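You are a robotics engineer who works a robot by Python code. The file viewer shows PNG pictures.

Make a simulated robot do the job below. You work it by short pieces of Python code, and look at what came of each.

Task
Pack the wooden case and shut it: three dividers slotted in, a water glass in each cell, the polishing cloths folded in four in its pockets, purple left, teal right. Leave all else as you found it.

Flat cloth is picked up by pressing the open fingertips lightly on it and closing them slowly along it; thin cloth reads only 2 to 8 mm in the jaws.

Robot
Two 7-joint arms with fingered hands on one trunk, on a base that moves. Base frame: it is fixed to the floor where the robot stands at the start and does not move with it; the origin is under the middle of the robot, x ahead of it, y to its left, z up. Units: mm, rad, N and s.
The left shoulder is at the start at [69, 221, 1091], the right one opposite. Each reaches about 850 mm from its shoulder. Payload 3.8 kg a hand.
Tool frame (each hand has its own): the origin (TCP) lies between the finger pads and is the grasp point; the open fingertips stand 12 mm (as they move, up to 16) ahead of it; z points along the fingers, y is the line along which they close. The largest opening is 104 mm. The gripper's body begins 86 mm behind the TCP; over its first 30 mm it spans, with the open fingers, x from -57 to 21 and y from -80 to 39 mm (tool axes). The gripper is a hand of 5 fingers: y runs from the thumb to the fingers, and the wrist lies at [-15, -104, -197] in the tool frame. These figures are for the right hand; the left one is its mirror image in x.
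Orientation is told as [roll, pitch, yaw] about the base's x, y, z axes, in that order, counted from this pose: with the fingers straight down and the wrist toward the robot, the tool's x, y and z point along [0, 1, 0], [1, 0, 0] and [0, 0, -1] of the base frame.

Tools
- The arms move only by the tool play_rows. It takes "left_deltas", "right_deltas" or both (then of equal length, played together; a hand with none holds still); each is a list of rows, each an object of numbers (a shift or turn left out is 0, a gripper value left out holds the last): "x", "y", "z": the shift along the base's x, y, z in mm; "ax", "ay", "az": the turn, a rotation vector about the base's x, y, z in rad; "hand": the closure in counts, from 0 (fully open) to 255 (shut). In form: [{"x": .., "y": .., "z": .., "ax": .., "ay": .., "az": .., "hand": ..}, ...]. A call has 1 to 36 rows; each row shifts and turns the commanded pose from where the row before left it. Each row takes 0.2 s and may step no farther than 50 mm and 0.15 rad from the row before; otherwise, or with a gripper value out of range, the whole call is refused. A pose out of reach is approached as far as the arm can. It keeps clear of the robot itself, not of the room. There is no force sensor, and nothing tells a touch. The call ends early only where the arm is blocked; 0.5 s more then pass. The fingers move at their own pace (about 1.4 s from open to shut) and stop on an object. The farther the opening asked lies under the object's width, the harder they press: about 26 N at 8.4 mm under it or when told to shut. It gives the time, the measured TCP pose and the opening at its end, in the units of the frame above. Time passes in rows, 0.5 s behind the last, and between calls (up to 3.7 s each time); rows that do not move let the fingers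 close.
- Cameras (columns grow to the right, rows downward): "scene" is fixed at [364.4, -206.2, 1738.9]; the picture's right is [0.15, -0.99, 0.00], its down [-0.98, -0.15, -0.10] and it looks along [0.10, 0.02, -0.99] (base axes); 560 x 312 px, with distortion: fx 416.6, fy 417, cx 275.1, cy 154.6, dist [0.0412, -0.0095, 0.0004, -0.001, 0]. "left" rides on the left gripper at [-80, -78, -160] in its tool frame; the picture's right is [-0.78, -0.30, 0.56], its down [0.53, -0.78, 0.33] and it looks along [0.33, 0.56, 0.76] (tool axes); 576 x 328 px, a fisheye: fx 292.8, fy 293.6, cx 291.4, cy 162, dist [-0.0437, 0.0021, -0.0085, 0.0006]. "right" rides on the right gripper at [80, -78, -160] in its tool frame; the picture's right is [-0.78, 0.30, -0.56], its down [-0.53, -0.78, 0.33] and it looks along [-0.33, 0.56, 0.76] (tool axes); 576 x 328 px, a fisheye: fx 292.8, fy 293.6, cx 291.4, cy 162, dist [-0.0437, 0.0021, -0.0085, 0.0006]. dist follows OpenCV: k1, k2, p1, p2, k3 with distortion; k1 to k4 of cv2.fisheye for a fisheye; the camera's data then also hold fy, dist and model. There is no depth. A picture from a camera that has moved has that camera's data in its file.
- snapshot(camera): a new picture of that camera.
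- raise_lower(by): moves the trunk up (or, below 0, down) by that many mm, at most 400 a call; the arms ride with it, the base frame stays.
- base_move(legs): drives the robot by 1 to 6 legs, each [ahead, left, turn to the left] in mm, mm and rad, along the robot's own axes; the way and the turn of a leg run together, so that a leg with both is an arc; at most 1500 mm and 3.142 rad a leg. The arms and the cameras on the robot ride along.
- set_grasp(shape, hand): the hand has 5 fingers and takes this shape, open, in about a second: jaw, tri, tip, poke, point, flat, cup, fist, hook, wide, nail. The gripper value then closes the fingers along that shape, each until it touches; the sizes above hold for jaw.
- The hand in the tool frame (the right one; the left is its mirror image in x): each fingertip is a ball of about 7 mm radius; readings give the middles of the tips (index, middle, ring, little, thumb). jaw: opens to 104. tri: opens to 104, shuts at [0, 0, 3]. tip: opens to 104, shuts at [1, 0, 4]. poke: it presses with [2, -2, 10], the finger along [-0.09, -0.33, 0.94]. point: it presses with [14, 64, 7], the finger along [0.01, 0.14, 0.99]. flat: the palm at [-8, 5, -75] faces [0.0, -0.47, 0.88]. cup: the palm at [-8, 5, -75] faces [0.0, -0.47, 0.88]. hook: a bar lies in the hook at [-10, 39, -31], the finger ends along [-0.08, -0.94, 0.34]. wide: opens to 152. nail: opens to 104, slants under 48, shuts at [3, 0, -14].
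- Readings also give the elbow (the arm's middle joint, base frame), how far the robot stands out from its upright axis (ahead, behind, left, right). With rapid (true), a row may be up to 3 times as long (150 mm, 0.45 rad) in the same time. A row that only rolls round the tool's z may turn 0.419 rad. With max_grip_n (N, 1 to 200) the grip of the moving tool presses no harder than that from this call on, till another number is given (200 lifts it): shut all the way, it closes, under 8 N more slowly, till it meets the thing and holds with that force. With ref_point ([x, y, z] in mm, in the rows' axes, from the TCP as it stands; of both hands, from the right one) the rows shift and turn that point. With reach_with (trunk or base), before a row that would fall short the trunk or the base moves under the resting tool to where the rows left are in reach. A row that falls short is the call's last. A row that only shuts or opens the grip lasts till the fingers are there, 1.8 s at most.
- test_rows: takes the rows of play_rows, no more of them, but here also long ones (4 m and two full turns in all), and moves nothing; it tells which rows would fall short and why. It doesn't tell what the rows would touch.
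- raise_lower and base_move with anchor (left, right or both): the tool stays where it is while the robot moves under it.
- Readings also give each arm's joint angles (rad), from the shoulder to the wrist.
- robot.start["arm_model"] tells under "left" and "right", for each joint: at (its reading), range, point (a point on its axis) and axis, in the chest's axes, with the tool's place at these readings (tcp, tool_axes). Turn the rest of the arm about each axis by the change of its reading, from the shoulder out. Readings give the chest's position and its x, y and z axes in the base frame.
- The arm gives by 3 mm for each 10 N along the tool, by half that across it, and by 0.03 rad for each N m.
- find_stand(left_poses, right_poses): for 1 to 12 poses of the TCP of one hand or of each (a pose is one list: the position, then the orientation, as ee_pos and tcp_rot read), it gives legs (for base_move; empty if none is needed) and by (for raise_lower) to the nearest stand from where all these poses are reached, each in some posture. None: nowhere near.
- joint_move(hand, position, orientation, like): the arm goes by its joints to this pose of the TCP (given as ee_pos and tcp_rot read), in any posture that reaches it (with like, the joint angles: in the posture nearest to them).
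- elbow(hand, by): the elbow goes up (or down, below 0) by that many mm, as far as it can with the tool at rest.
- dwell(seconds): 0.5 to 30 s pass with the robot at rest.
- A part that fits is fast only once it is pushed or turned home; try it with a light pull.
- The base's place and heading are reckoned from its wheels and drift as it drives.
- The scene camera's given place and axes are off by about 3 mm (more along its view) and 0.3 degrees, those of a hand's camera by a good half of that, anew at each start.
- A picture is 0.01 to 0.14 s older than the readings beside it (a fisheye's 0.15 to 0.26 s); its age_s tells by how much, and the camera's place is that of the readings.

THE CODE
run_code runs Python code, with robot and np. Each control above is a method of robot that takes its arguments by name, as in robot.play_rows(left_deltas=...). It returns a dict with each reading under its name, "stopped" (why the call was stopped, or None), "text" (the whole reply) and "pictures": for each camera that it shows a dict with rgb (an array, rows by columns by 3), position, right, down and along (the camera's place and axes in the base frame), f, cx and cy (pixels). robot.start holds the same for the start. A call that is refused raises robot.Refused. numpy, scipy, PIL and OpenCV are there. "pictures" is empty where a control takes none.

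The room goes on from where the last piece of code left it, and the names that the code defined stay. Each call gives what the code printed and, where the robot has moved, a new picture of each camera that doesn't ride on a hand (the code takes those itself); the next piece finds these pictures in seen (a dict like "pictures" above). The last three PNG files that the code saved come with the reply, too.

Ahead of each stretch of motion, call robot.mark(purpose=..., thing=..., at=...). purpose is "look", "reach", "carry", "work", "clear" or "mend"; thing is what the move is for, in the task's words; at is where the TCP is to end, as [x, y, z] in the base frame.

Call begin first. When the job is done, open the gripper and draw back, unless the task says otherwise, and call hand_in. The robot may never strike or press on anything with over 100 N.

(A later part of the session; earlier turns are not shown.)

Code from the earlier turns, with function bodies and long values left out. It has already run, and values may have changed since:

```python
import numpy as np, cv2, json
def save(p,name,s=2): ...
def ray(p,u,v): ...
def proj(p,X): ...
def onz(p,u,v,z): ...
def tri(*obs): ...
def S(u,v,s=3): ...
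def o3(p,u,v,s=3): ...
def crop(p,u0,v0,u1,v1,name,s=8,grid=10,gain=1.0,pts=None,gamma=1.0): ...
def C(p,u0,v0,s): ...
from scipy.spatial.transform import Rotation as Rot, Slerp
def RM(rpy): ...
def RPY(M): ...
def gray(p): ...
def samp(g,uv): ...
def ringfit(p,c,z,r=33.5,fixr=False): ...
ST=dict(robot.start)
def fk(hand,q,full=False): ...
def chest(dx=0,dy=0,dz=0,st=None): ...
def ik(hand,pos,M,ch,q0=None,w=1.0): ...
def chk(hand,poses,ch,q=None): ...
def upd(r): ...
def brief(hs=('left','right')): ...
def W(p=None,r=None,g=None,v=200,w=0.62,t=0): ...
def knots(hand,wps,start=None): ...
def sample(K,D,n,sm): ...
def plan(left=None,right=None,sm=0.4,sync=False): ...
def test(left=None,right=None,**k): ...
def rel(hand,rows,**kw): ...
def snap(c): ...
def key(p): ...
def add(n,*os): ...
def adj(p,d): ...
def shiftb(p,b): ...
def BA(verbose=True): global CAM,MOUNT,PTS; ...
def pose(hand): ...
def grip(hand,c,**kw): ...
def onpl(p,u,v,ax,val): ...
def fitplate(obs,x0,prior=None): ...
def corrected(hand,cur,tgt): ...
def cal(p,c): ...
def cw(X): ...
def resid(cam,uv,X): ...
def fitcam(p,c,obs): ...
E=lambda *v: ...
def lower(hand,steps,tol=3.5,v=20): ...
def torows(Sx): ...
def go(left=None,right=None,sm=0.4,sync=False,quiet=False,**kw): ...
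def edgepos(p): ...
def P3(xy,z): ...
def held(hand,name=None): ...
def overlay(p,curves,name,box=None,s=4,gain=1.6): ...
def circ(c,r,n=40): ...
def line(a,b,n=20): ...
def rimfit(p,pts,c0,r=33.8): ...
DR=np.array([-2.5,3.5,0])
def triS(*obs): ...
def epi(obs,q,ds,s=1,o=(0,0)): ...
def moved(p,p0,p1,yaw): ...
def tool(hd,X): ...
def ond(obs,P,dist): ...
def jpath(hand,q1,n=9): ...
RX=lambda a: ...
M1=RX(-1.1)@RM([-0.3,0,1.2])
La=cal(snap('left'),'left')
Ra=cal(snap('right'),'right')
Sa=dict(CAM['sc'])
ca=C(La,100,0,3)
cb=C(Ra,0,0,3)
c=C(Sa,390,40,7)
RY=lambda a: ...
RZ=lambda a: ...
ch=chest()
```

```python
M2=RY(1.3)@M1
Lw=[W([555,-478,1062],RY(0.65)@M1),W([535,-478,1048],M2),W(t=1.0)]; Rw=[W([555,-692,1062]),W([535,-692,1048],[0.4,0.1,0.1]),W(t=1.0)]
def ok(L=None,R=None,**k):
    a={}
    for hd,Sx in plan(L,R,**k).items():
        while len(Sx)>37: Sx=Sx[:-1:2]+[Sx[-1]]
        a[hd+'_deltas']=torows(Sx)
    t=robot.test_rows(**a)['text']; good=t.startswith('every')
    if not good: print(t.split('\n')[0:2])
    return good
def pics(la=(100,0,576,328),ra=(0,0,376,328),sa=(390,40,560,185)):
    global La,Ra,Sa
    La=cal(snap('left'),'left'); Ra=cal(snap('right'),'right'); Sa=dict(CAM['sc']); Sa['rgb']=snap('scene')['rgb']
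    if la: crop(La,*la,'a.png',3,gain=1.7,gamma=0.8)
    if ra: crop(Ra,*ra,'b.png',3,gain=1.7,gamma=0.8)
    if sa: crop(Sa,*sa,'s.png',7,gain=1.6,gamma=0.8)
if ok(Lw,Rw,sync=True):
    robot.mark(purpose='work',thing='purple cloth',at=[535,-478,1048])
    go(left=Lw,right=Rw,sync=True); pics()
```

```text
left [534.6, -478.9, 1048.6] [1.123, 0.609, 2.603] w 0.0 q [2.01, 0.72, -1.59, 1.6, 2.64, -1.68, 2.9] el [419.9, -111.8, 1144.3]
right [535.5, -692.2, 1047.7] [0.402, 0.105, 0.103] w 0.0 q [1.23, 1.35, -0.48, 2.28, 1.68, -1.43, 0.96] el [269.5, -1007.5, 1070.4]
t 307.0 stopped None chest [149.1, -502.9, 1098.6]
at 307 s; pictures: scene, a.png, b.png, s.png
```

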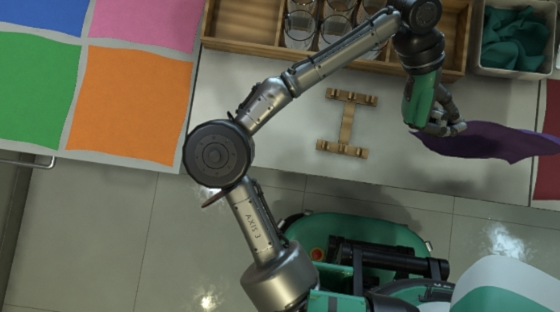

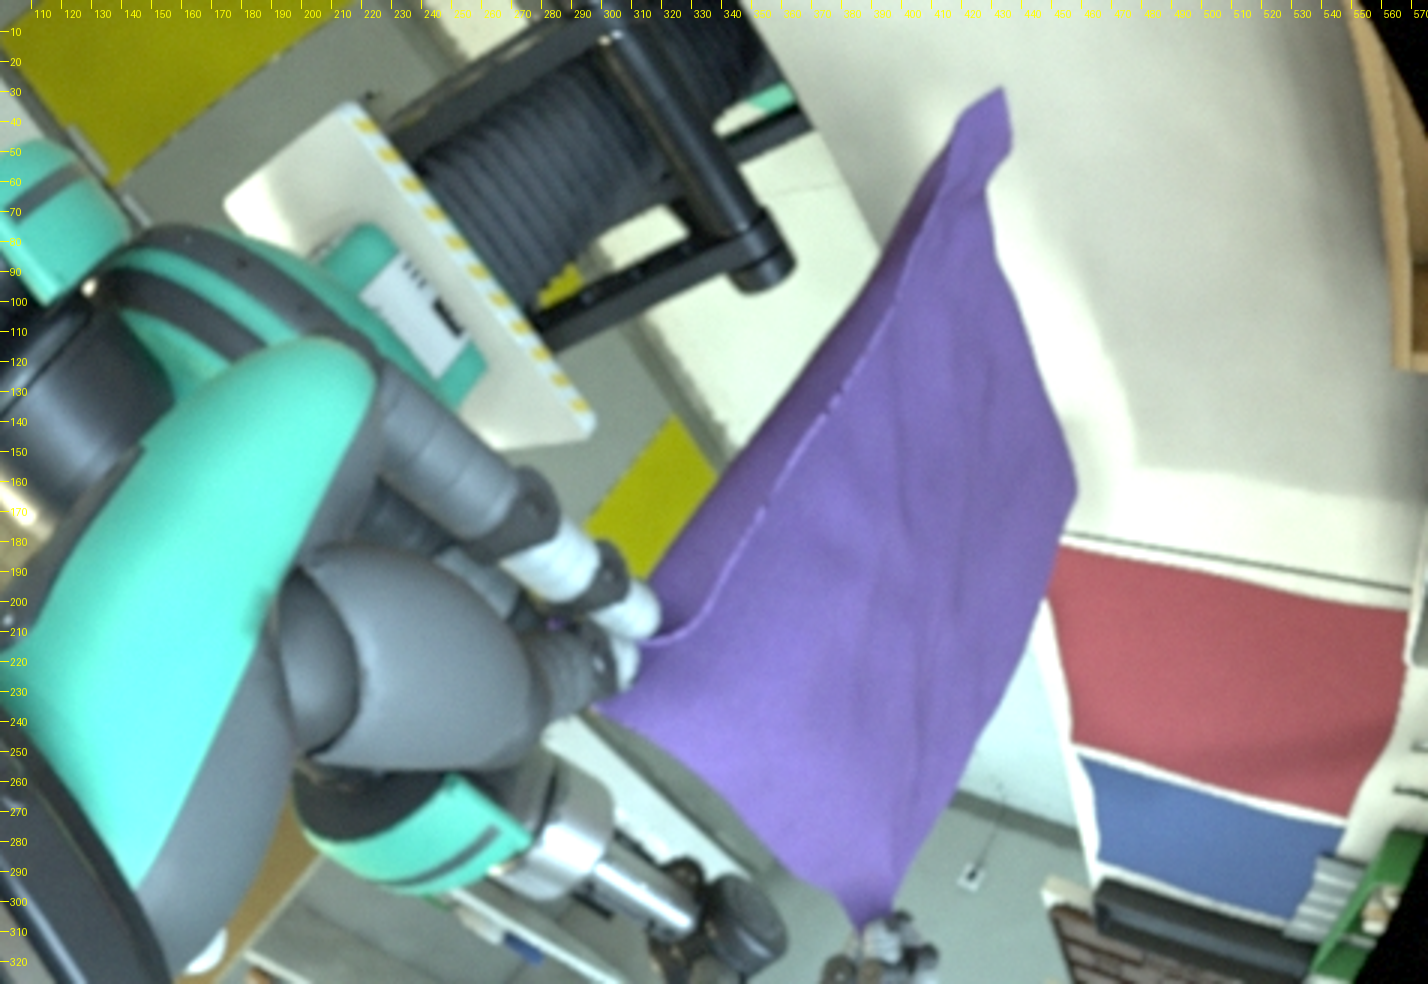

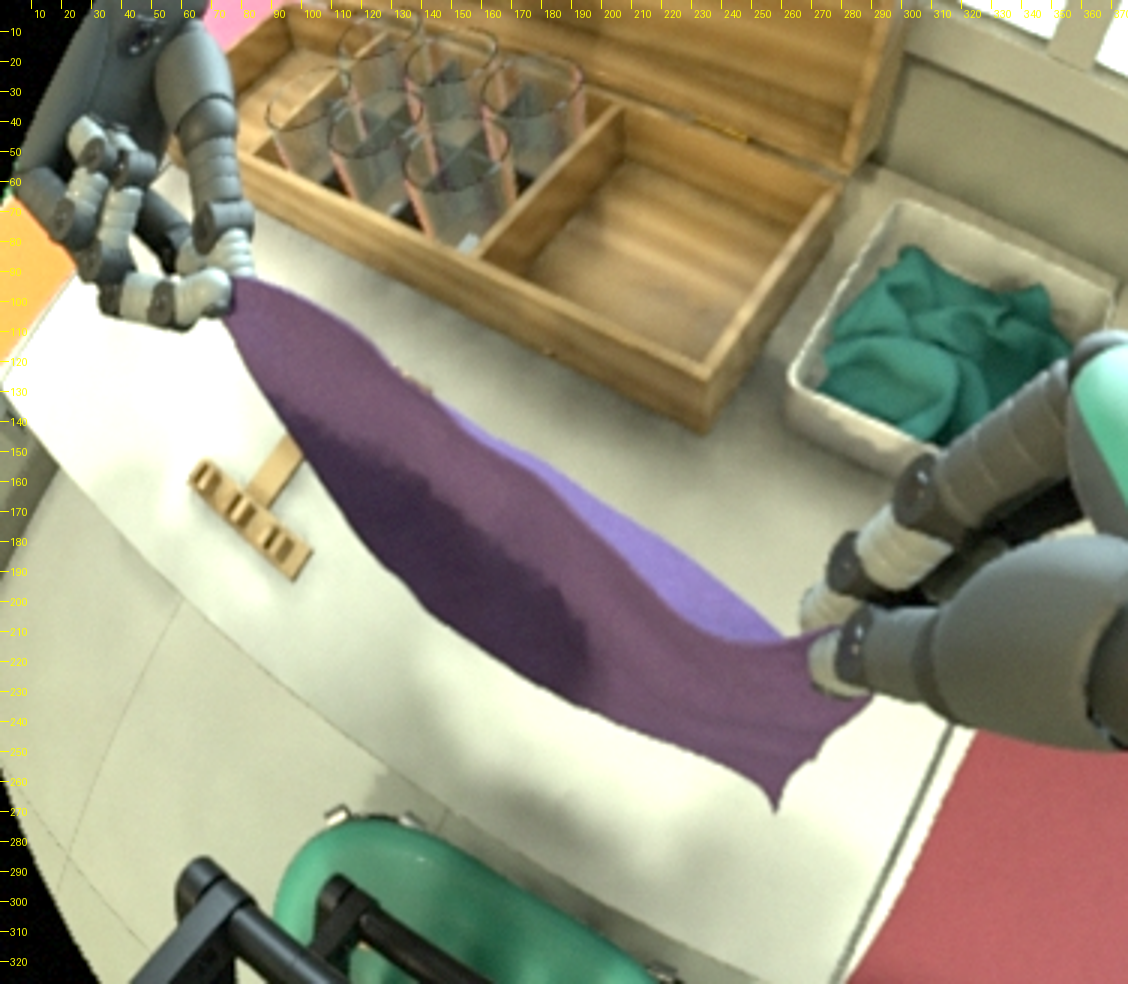

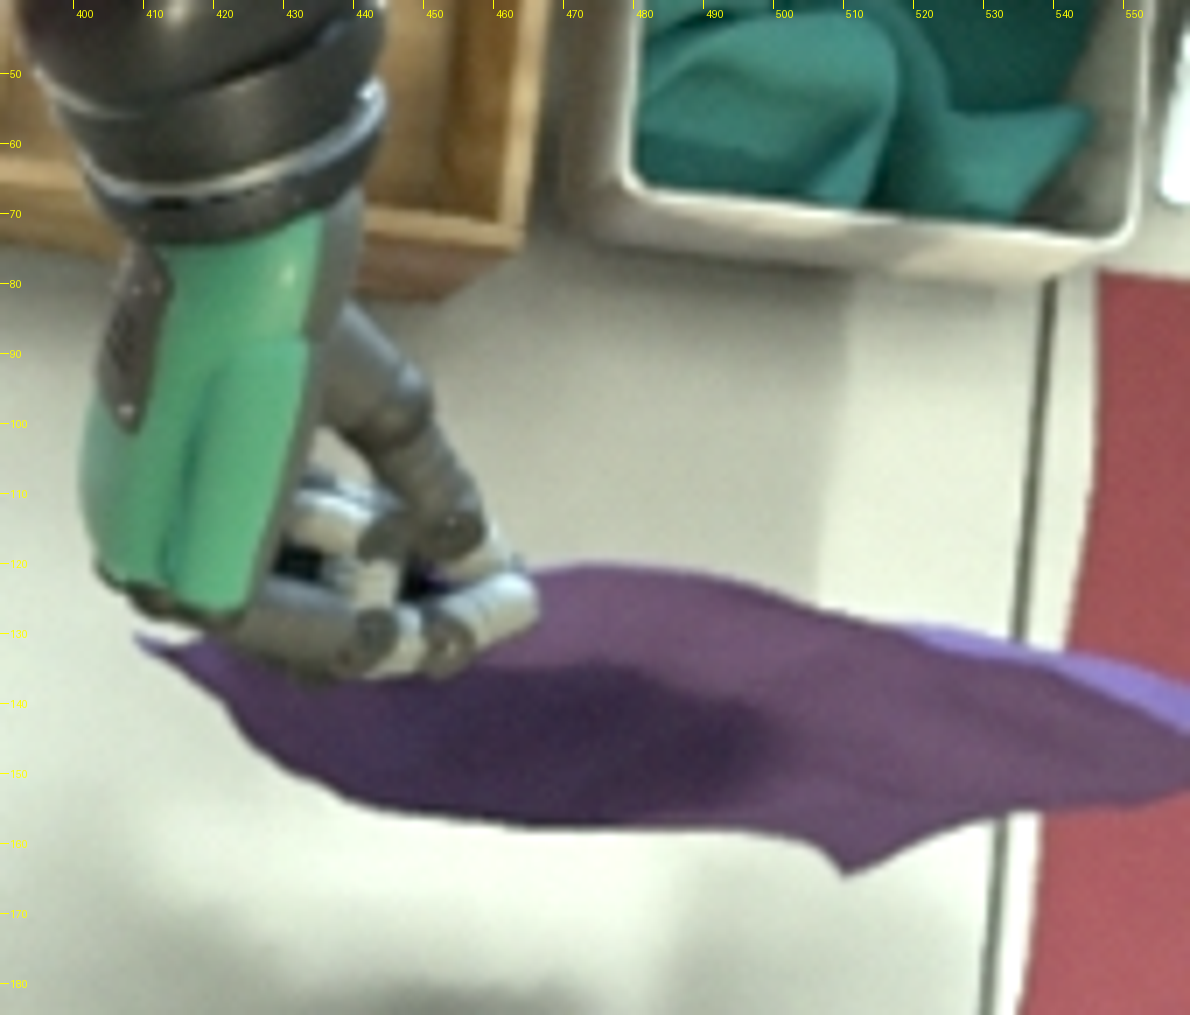

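```python
pics(None,None,None)
ca=C(La,100,0,3); cb=C(Ra,0,0,3); c=C(Sa,390,40,7)
print('FR',triS(ca(1003,87),c(135,635)),'NR',triS(cb(777,812),c(845,877)),tri(ca(1077,492),cb(777,812)))
def body(hand,p,M):
    s=1 if hand=='right' else -1
    pts=dict(cam=[80*s,-78,-160],wrist=[-15*s,-104,-197],kn1=[15*s,42,-70],kn2=[-55*s,35,-80],lit=[-45*s,-5,-55],th=[15*s,-60,-90])
    return {k:(np.array(p)+M@np.array(v)).round(0).tolist() for k,v in pts.items()}
for p,M in [([490,-478,1030],M2),([620,-478,918],RY(1.0)@M1),([590,-478,880],RY(0.7)@M1),([530,-478,808],RY(0.1)@M1)]: print(p,body('left',p,M))
Lw=[W([490,-478,1030]),W([540,-478,1003],v=70),W([622,-478,918],RY(1.0)@M1,v=80)]
Rw=[W([490,-692,1030],[0.4,0.2,0.25]),W([540,-692,1003],v=70),W([622,-692,918],[0.4,0.05,0.1],v=80)]
print(ok(Lw+[W([590,-478,880],RY(0.7)@M1),W([530,-478,808],RY(0.1)@M1)],Rw+[W([590,-692,880]),W([530,-692,803],[0.4,-0.1,0.1])],sync=True))
```

```text
FR (array([ 555.8, -466.5,  824.4]), [0.6, 0.6]) NR (array([ 515.4, -697.2,  810.1]), [0.5, 0.5]) (array([ 516.7, -697.4,  803. ]), [0.2, 0.2])
[490, -478, 1030] {'cam': [638.0, -358.0, 1072.0], 'wrist': [603.0, -346.0, 1171.0], 'kn1': [488.0, -396.0, 1020.0], 'kn2': [449.0, -397.0, 1079.0], 'lit': [477.0, -435.0, 1086.0], 'th': [565.0, -421.0, 1085.0]}
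[620, -478, 918] {'cam': [749.0, -358.0, 1002.0], 'wrist': [686.0, -346.0, 1086.0], 'kn1': [621.0, -396.0, 908.0], 'kn2': [566.0, -397.0, 953.0], 'lit': [592.0, -435.0, 968.0], 'th': [675.0, -421.0, 993.0]}
[590, -478, 880] {'cam': [689.0, -358.0, 999.0], 'wrist': [604.0, -346.0, 1060.0], 'kn1': [594.0, -396.0, 870.0], 'kn2': [528.0, -397.0, 897.0], 'lit': [548.0, -435.0, 919.0], 'th': [621.0, -421.0, 968.0]}
[530, -478, 808] {'cam': [544.0, -358.0, 962.0], 'wrist': [440.0, -346.0, 964.0], 'kn1': [539.0, -396.0, 802.0], 'kn2': [469.0, -397.0, 788.0], 'lit': [474.0, -435.0, 817.0], 'th': [506.0, -421.0, 898.0]}
True
at 308 s; pictures: scene
```

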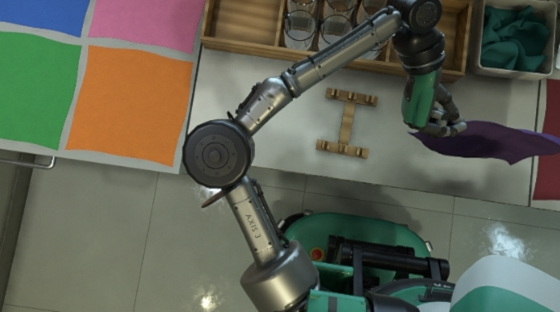

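```python
Lw=[W([485,-498,1018],v=80),W([500,-498,1003],v=60),W([545,-498,985],v=70),W([622,-498,914],RY(1.0)@M1,v=80),W(t=0.3)]
Rw=[W([490,-711,1030],[0.4,0.2,0.25],v=80),W([505,-711,1015],v=60),W([548,-711,992],v=70),W([622,-711,916],[0.4,0.05,0.1],v=80),W(t=0.3)]
if ok(Lw,Rw,sync=True):
    robot.mark(purpose='work',thing='purple cloth',at=[622,-498,914])
    go(left=Lw,right=Rw,sync=True); pics()
```

```text
left [621.1, -498.7, 915.1] [0.886, 0.846, 2.438] w 0.0 q [1.85, 0.58, -1.69, 1.42, 2.31, -1.45, 2.58] el [444.6, -144.6, 1109.2]
right [622.2, -708.8, 915.9] [0.401, 0.049, 0.096] w 0.0 q [0.98, 1.29, -0.68, 2.11, 1.37, -1.07, 0.78] el [272.9, -1000.1, 1037.7]
t 312.3 stopped None chest [148.7, -504.0, 1100.1]
at 313 s; pictures: scene, a.png, b.png, s.png
```

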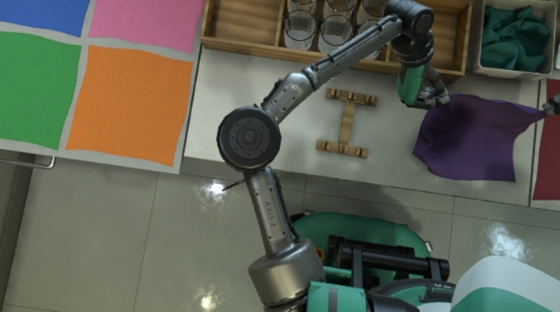

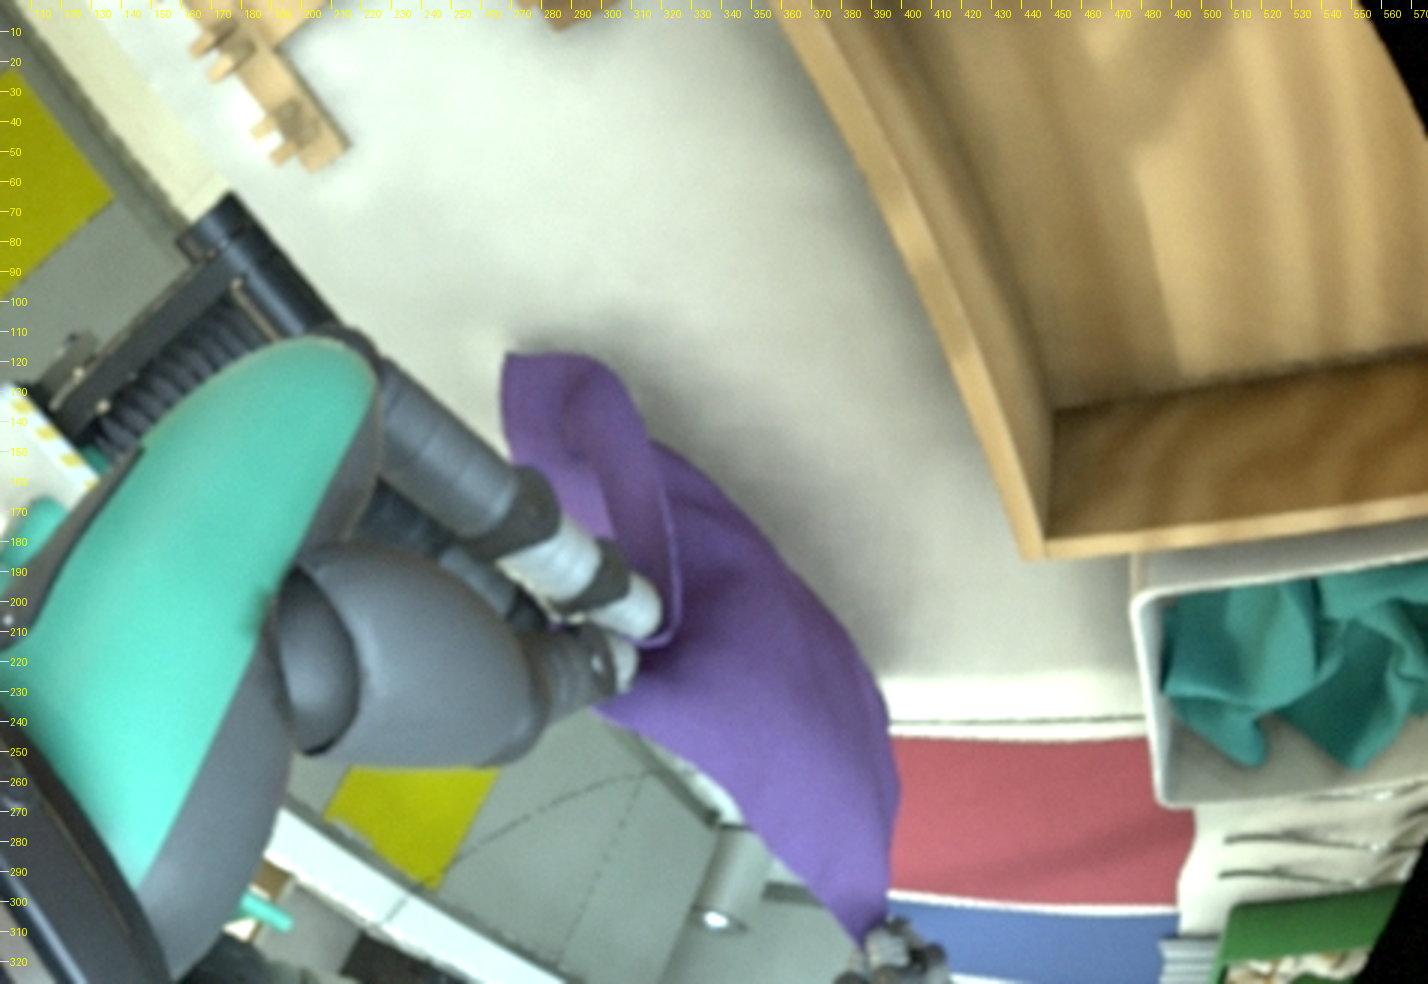

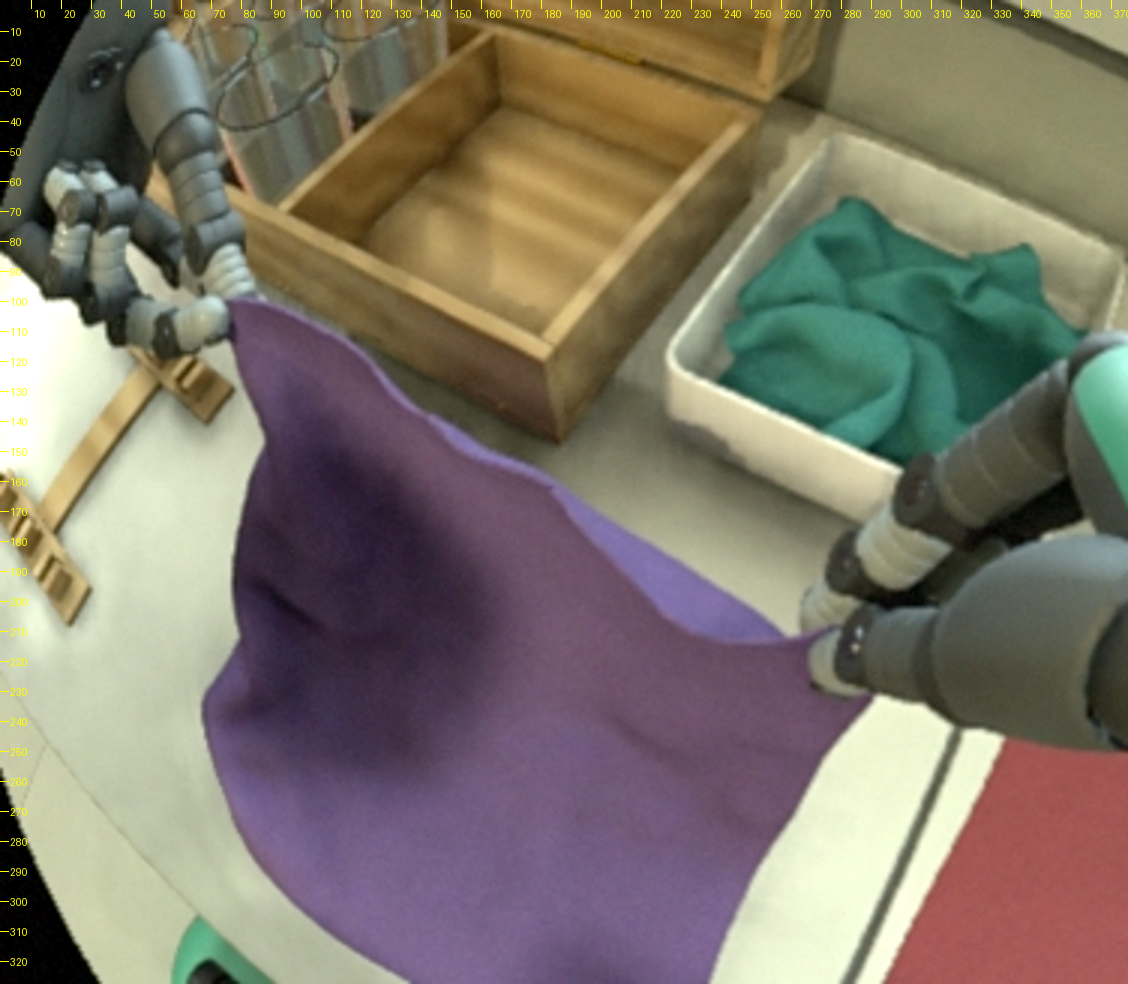

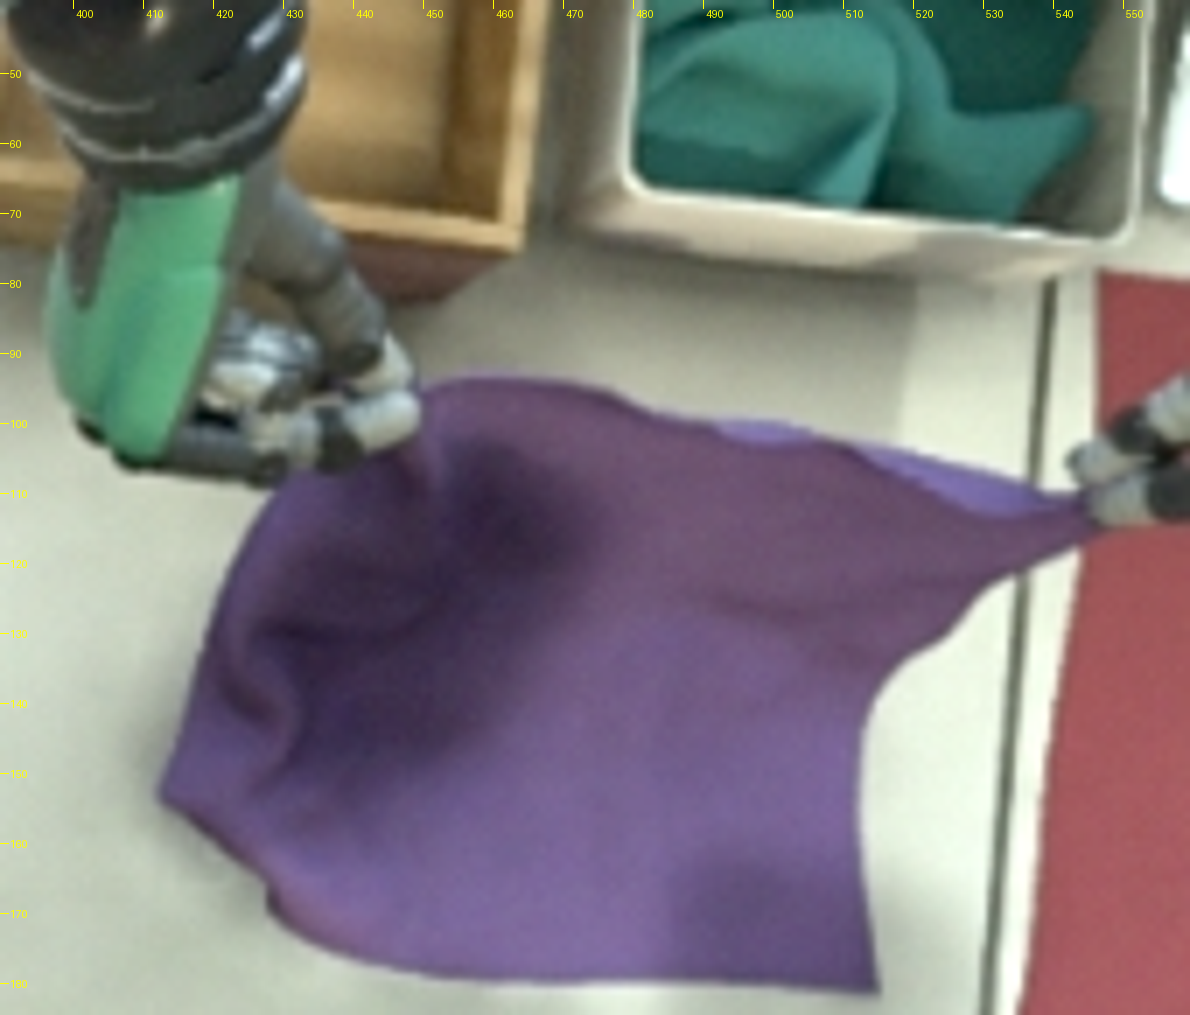

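```python
pics()
brief()
```

```text
left [621.1, -498.7, 915.1] [0.886, 0.846, 2.438] w 0.0 q [1.85, 0.58, -1.69, 1.42, 2.31, -1.45, 2.58] el [444.6, -144.6, 1109.2]
right [622.2, -708.8, 915.9] [0.401, 0.049, 0.096] w 0.0 q [0.98, 1.29, -0.68, 2.11, 1.37, -1.07, 0.78] el [272.9, -1000.1, 1037.7]
t 312.3 stopped None chest [148.7, -504.0, 1100.1]
at 314 s; pictures: a.png, b.png, s.png
```

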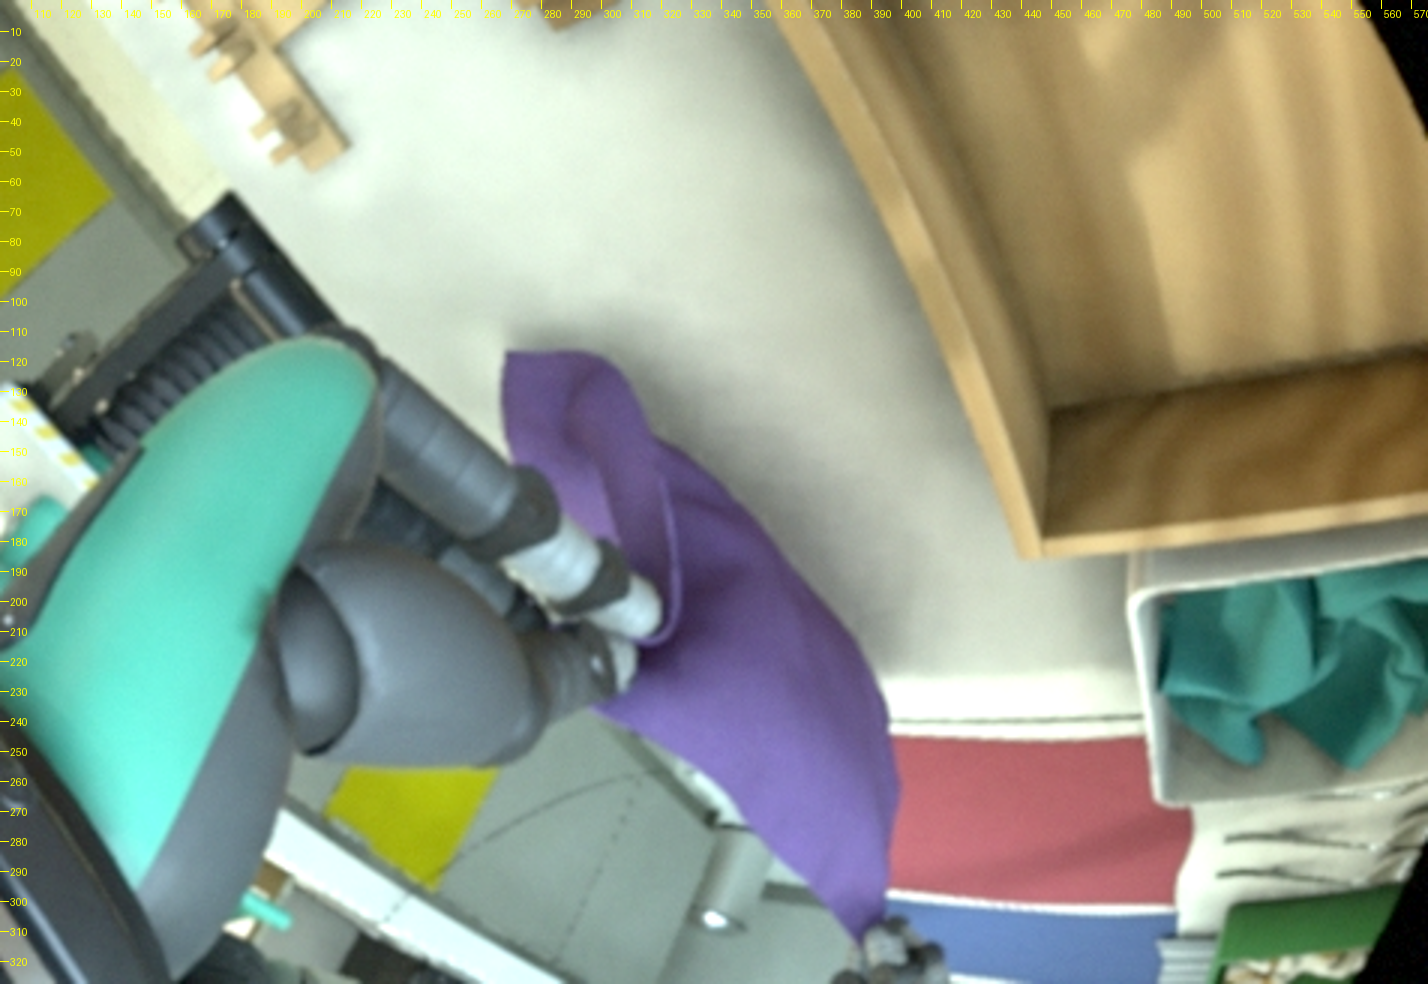

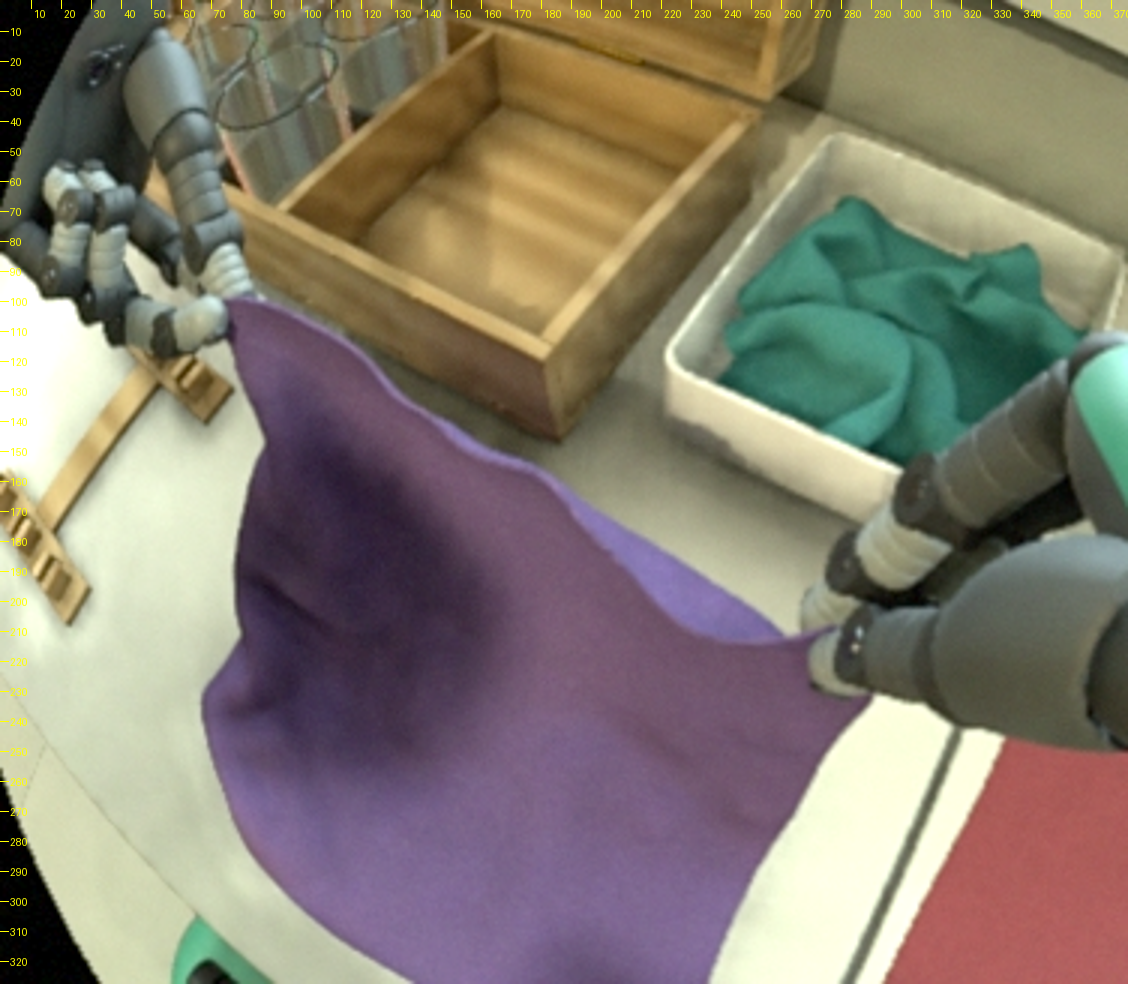

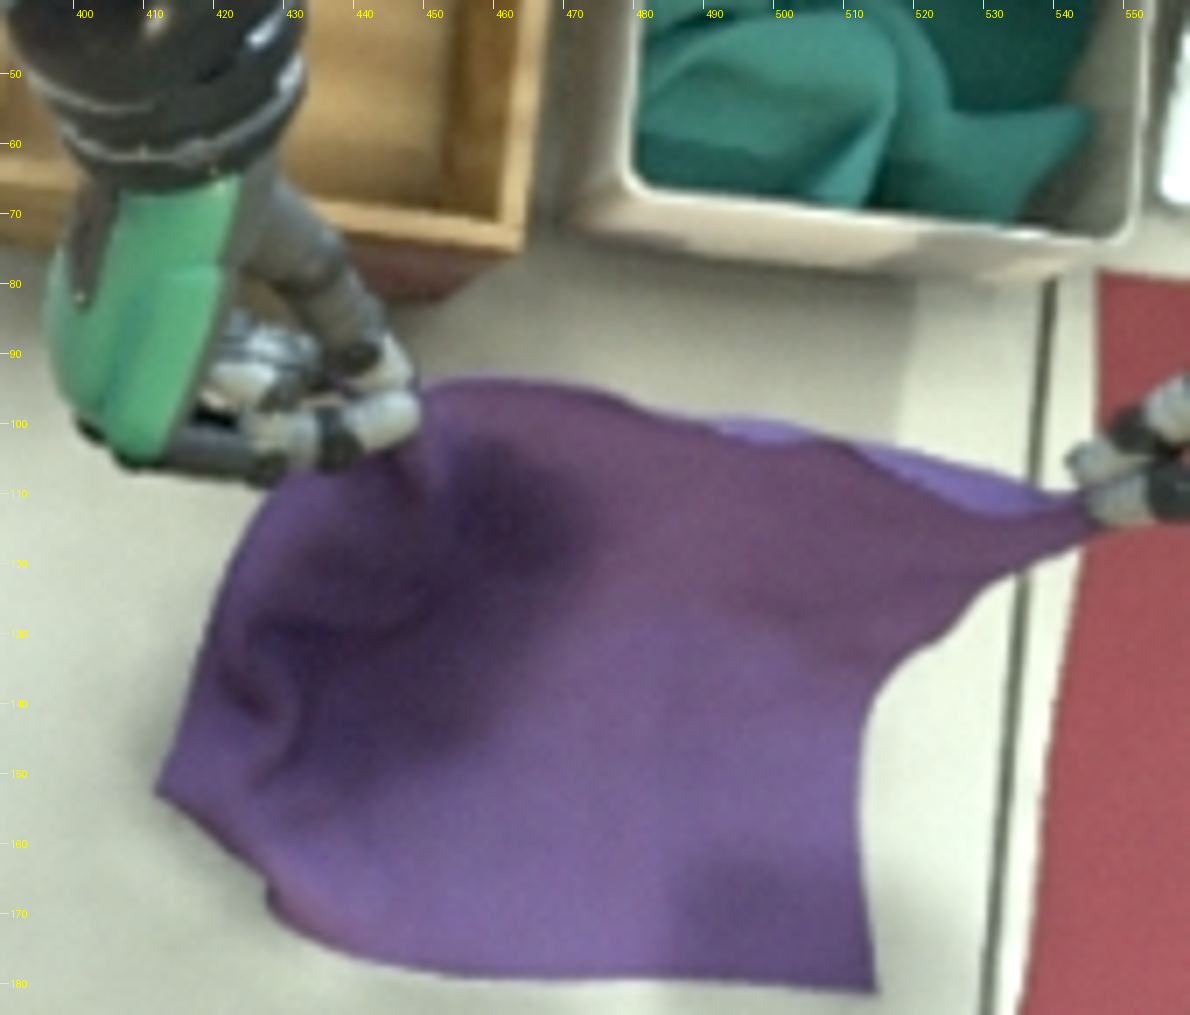

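```python
print(triS((Sa,412.3,152.5),(La,268,117)))
for u,v in [(514.5,181),(412.3,152.5),(427.5,166),(440,176),(460,179),(490,179),(512,150)]:
    print((u,v),(onz(Sa,u,v,778)+DR).round(1))
print(onz(La,268,117,778), onz(La,268,117,800))
crop(Sa,400,120,470,190,'s.png',14,gain=1.9,gamma=0.8)
crop(La,250,100,340,230,'a.png',8,gain=2.0,gamma=0.8)
crop(Ra,50,150,170,328,'b.png',6,gain=2.0,gamma=0.8)
print(La['position'],Ra['position'])
```

```text
(array([ 513.7, -491.3,  787.3]), [0.9, 0.9])
(514.5, 181) [ 484.8 -727.   778. ]
(412.3, 152.5) [ 514.9 -493.1  778. ]
(427.5, 166) [ 489.2 -530.9  778. ]
(440, 176) [ 470.7 -561.4  778. ]
(460, 179) [ 470.7 -606.6  778. ]
(490, 179) [ 481.  -672.9  778. ]
(512, 150) [ 554.5 -715.   778. ]
[ 503.13805844 -497.15195027  778.        ] [ 527.58216637 -485.62173749  800.        ]
[ 749.26933418 -381.05256177  999.52119782] [ 552.64411455 -706.48286202 1099.39667842]
at 314 s; pictures: s.png, a.png, b.png
```

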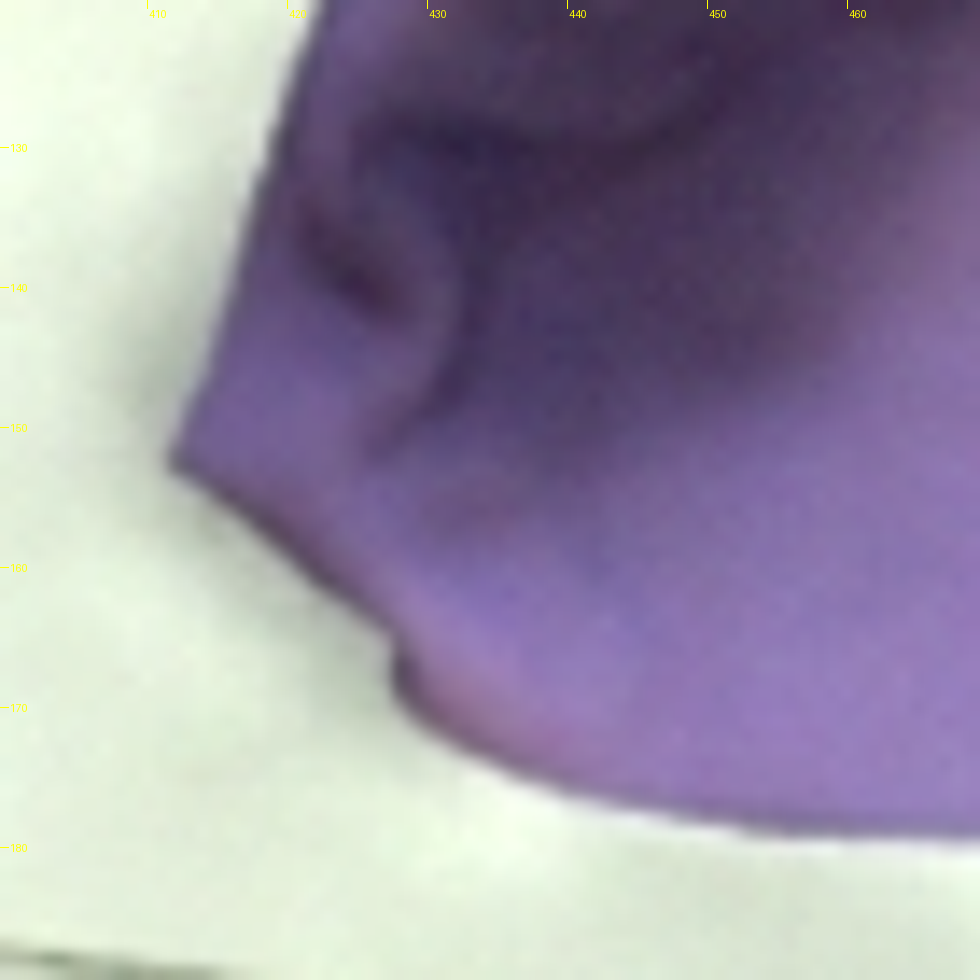

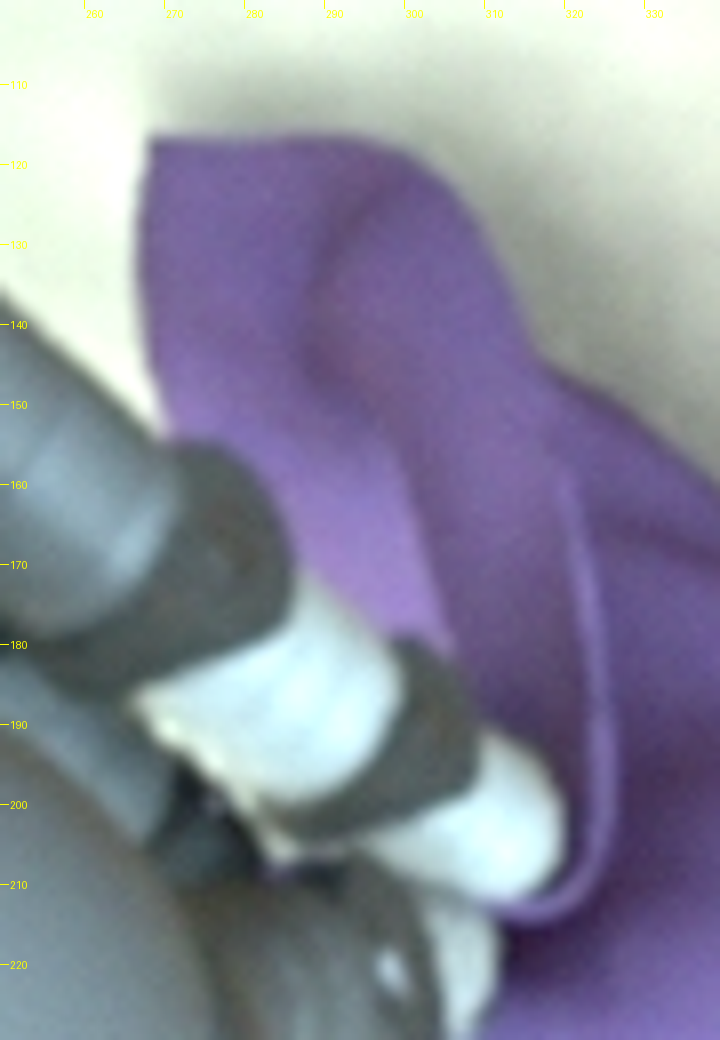

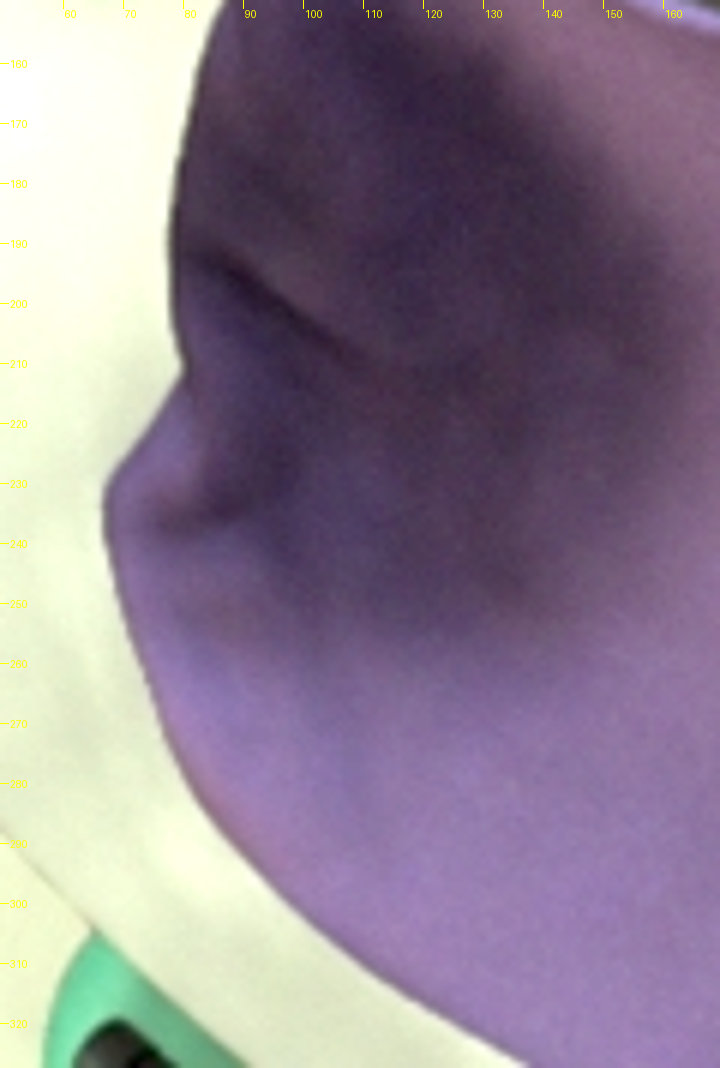

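```python
print(proj(Ra,[513.7,-491.3,787.3]))
print(triS((Sa,412.3,152.5),(La,268,117),(Ra,67,232)))
def curve(pts,n=20):
    pts=np.array(pts,float); out=[]
    for a,b in zip(pts[:-1],pts[1:]):
        for t in np.linspace(0,1,n,endpoint=False): out.append(a+(b-a)*t)
    out.append(pts[-1]); return np.array(out)
sc=curve([(412,152.5),(414.5,146),(416.5,137),(419,128),(422,120),(425,114),(429,109),(436,103),(445,98)])
rc=curve([(67,232),(73,222),(80,212),(78,197),(78,180),(81,165),(86,151),(87.5,146),(82,130),(76,112)])
lc=[(268,117),(280,116),(293,116),(302,120),(309,129),(313,138),(317,147),(320.5,160),(323,175),(325,190),(325,203)]
for u,v in lc:
    best=[]
    for nm,P_,cv in (('S',Sa,sc),('R',Ra,rc)):
        rs=[(sum(triS((La,u,v),(P_,a,b))[1]),i) for i,(a,b) in enumerate(cv)]
        e,i=min(rs); X=triS((La,u,v),(P_,*cv[i]))[0]
        best.append((nm,X.round(0).tolist(),round(e,1),cv[i].round(0).tolist()))
    print((u,v),best)
```

```text
[[ 66.4244769  231.49020402]]
(array([ 513.6, -491.6,  786.7]), [1.0, 0.9, 0.4])
(268, 117) [('S', [519.0, -490.0, 792.0], 0.0, [413.0, 150.0]), ('R', [514.0, -492.0, 787.0], 0.2, [67.0, 232.0])]
(280, 116) [('S', [536.0, -493.0, 792.0], 0.0, [415.0, 143.0]), ('R', [532.0, -494.0, 789.0], 0.4, [74.0, 220.0])]
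(293, 116) [('S', [558.0, -494.0, 799.0], 0.2, [418.0, 133.0]), ('R', [570.0, -486.0, 812.0], 0.0, [78.0, 185.0])]
(302, 120) [('S', [576.0, -493.0, 812.0], 0.2, [420.0, 124.0]), ('R', [626.0, -461.0, 866.0], 0.0, [76.0, 113.0])]
(309, 129) [('S', [592.0, -494.0, 828.0], 0.0, [424.0, 116.0]), ('R', [618.0, -476.0, 856.0], 0.0, [82.0, 129.0])]
(313, 138) [('S', [600.0, -496.0, 840.0], 0.2, [427.0, 111.0]), ('R', [606.0, -492.0, 846.0], 0.0, [87.0, 148.0])]
(317, 147) [('S', [607.0, -500.0, 849.0], 0.2, [431.0, 108.0]), ('R', [608.0, -497.0, 852.0], 2.8, [88.0, 146.0])]
(320.5, 160) [('S', [613.0, -504.0, 860.0], 0.4, [435.0, 104.0]), ('R', [608.0, -504.0, 859.0], 6.4, [88.0, 146.0])]
(323, 175) [('S', [617.0, -509.0, 872.0], 0.4, [440.0, 101.0]), ('R', [607.0, -513.0, 867.0], 9.4, [88.0, 146.0])]
(325, 190) [('S', [621.0, -514.0, 883.0], 0.0, [445.0, 98.0]), ('R', [606.0, -521.0, 876.0], 12.0, [88.0, 146.0])]
(325, 203) [('S', [621.0, -515.0, 891.0], 6.8, [445.0, 98.0]), ('R', [605.0, -528.0, 883.0], 13.0, [88.0, 146.0])]
at 314 s; pictures: none, as the robot has not moved
```

```python
Mc=RY(1.0)@M1
L=[W([650,-514,1000],RY(1.15)@M1,v=120)]
R=[W([650,-706,925],[0.4,0.05,0.1],v=120)]
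print(ok(L,R,sync=True), np.linalg.norm(np.array([650,-514,1000])-[650,-706,925]))
if ok(L,R,sync=True):
    robot.mark(purpose='mend',thing='purple cloth',at=[650,-514,1000])
    go(left=L,right=R,sync=True)
    pics()
```

```text
True 206.1286006356226
left [648.5, -512.5, 999.0] [1.016, 0.741, 2.533] w 0.0 q [1.94, 0.39, -1.64, 1.06, 2.48, -1.73, 2.62] el [462.5, -201.0, 1132.6]
right [649.5, -708.2, 924.4] [0.401, 0.049, 0.096] w 0.0 q [1.05, 1.18, -0.69, 2.01, 1.35, -1.15, 0.74] el [301.4, -988.1, 1020.9]
t 316.1 stopped None chest [148.0, -503.9, 1097.5]
at 316 s; pictures: scene, a.png, b.png, s.png
```

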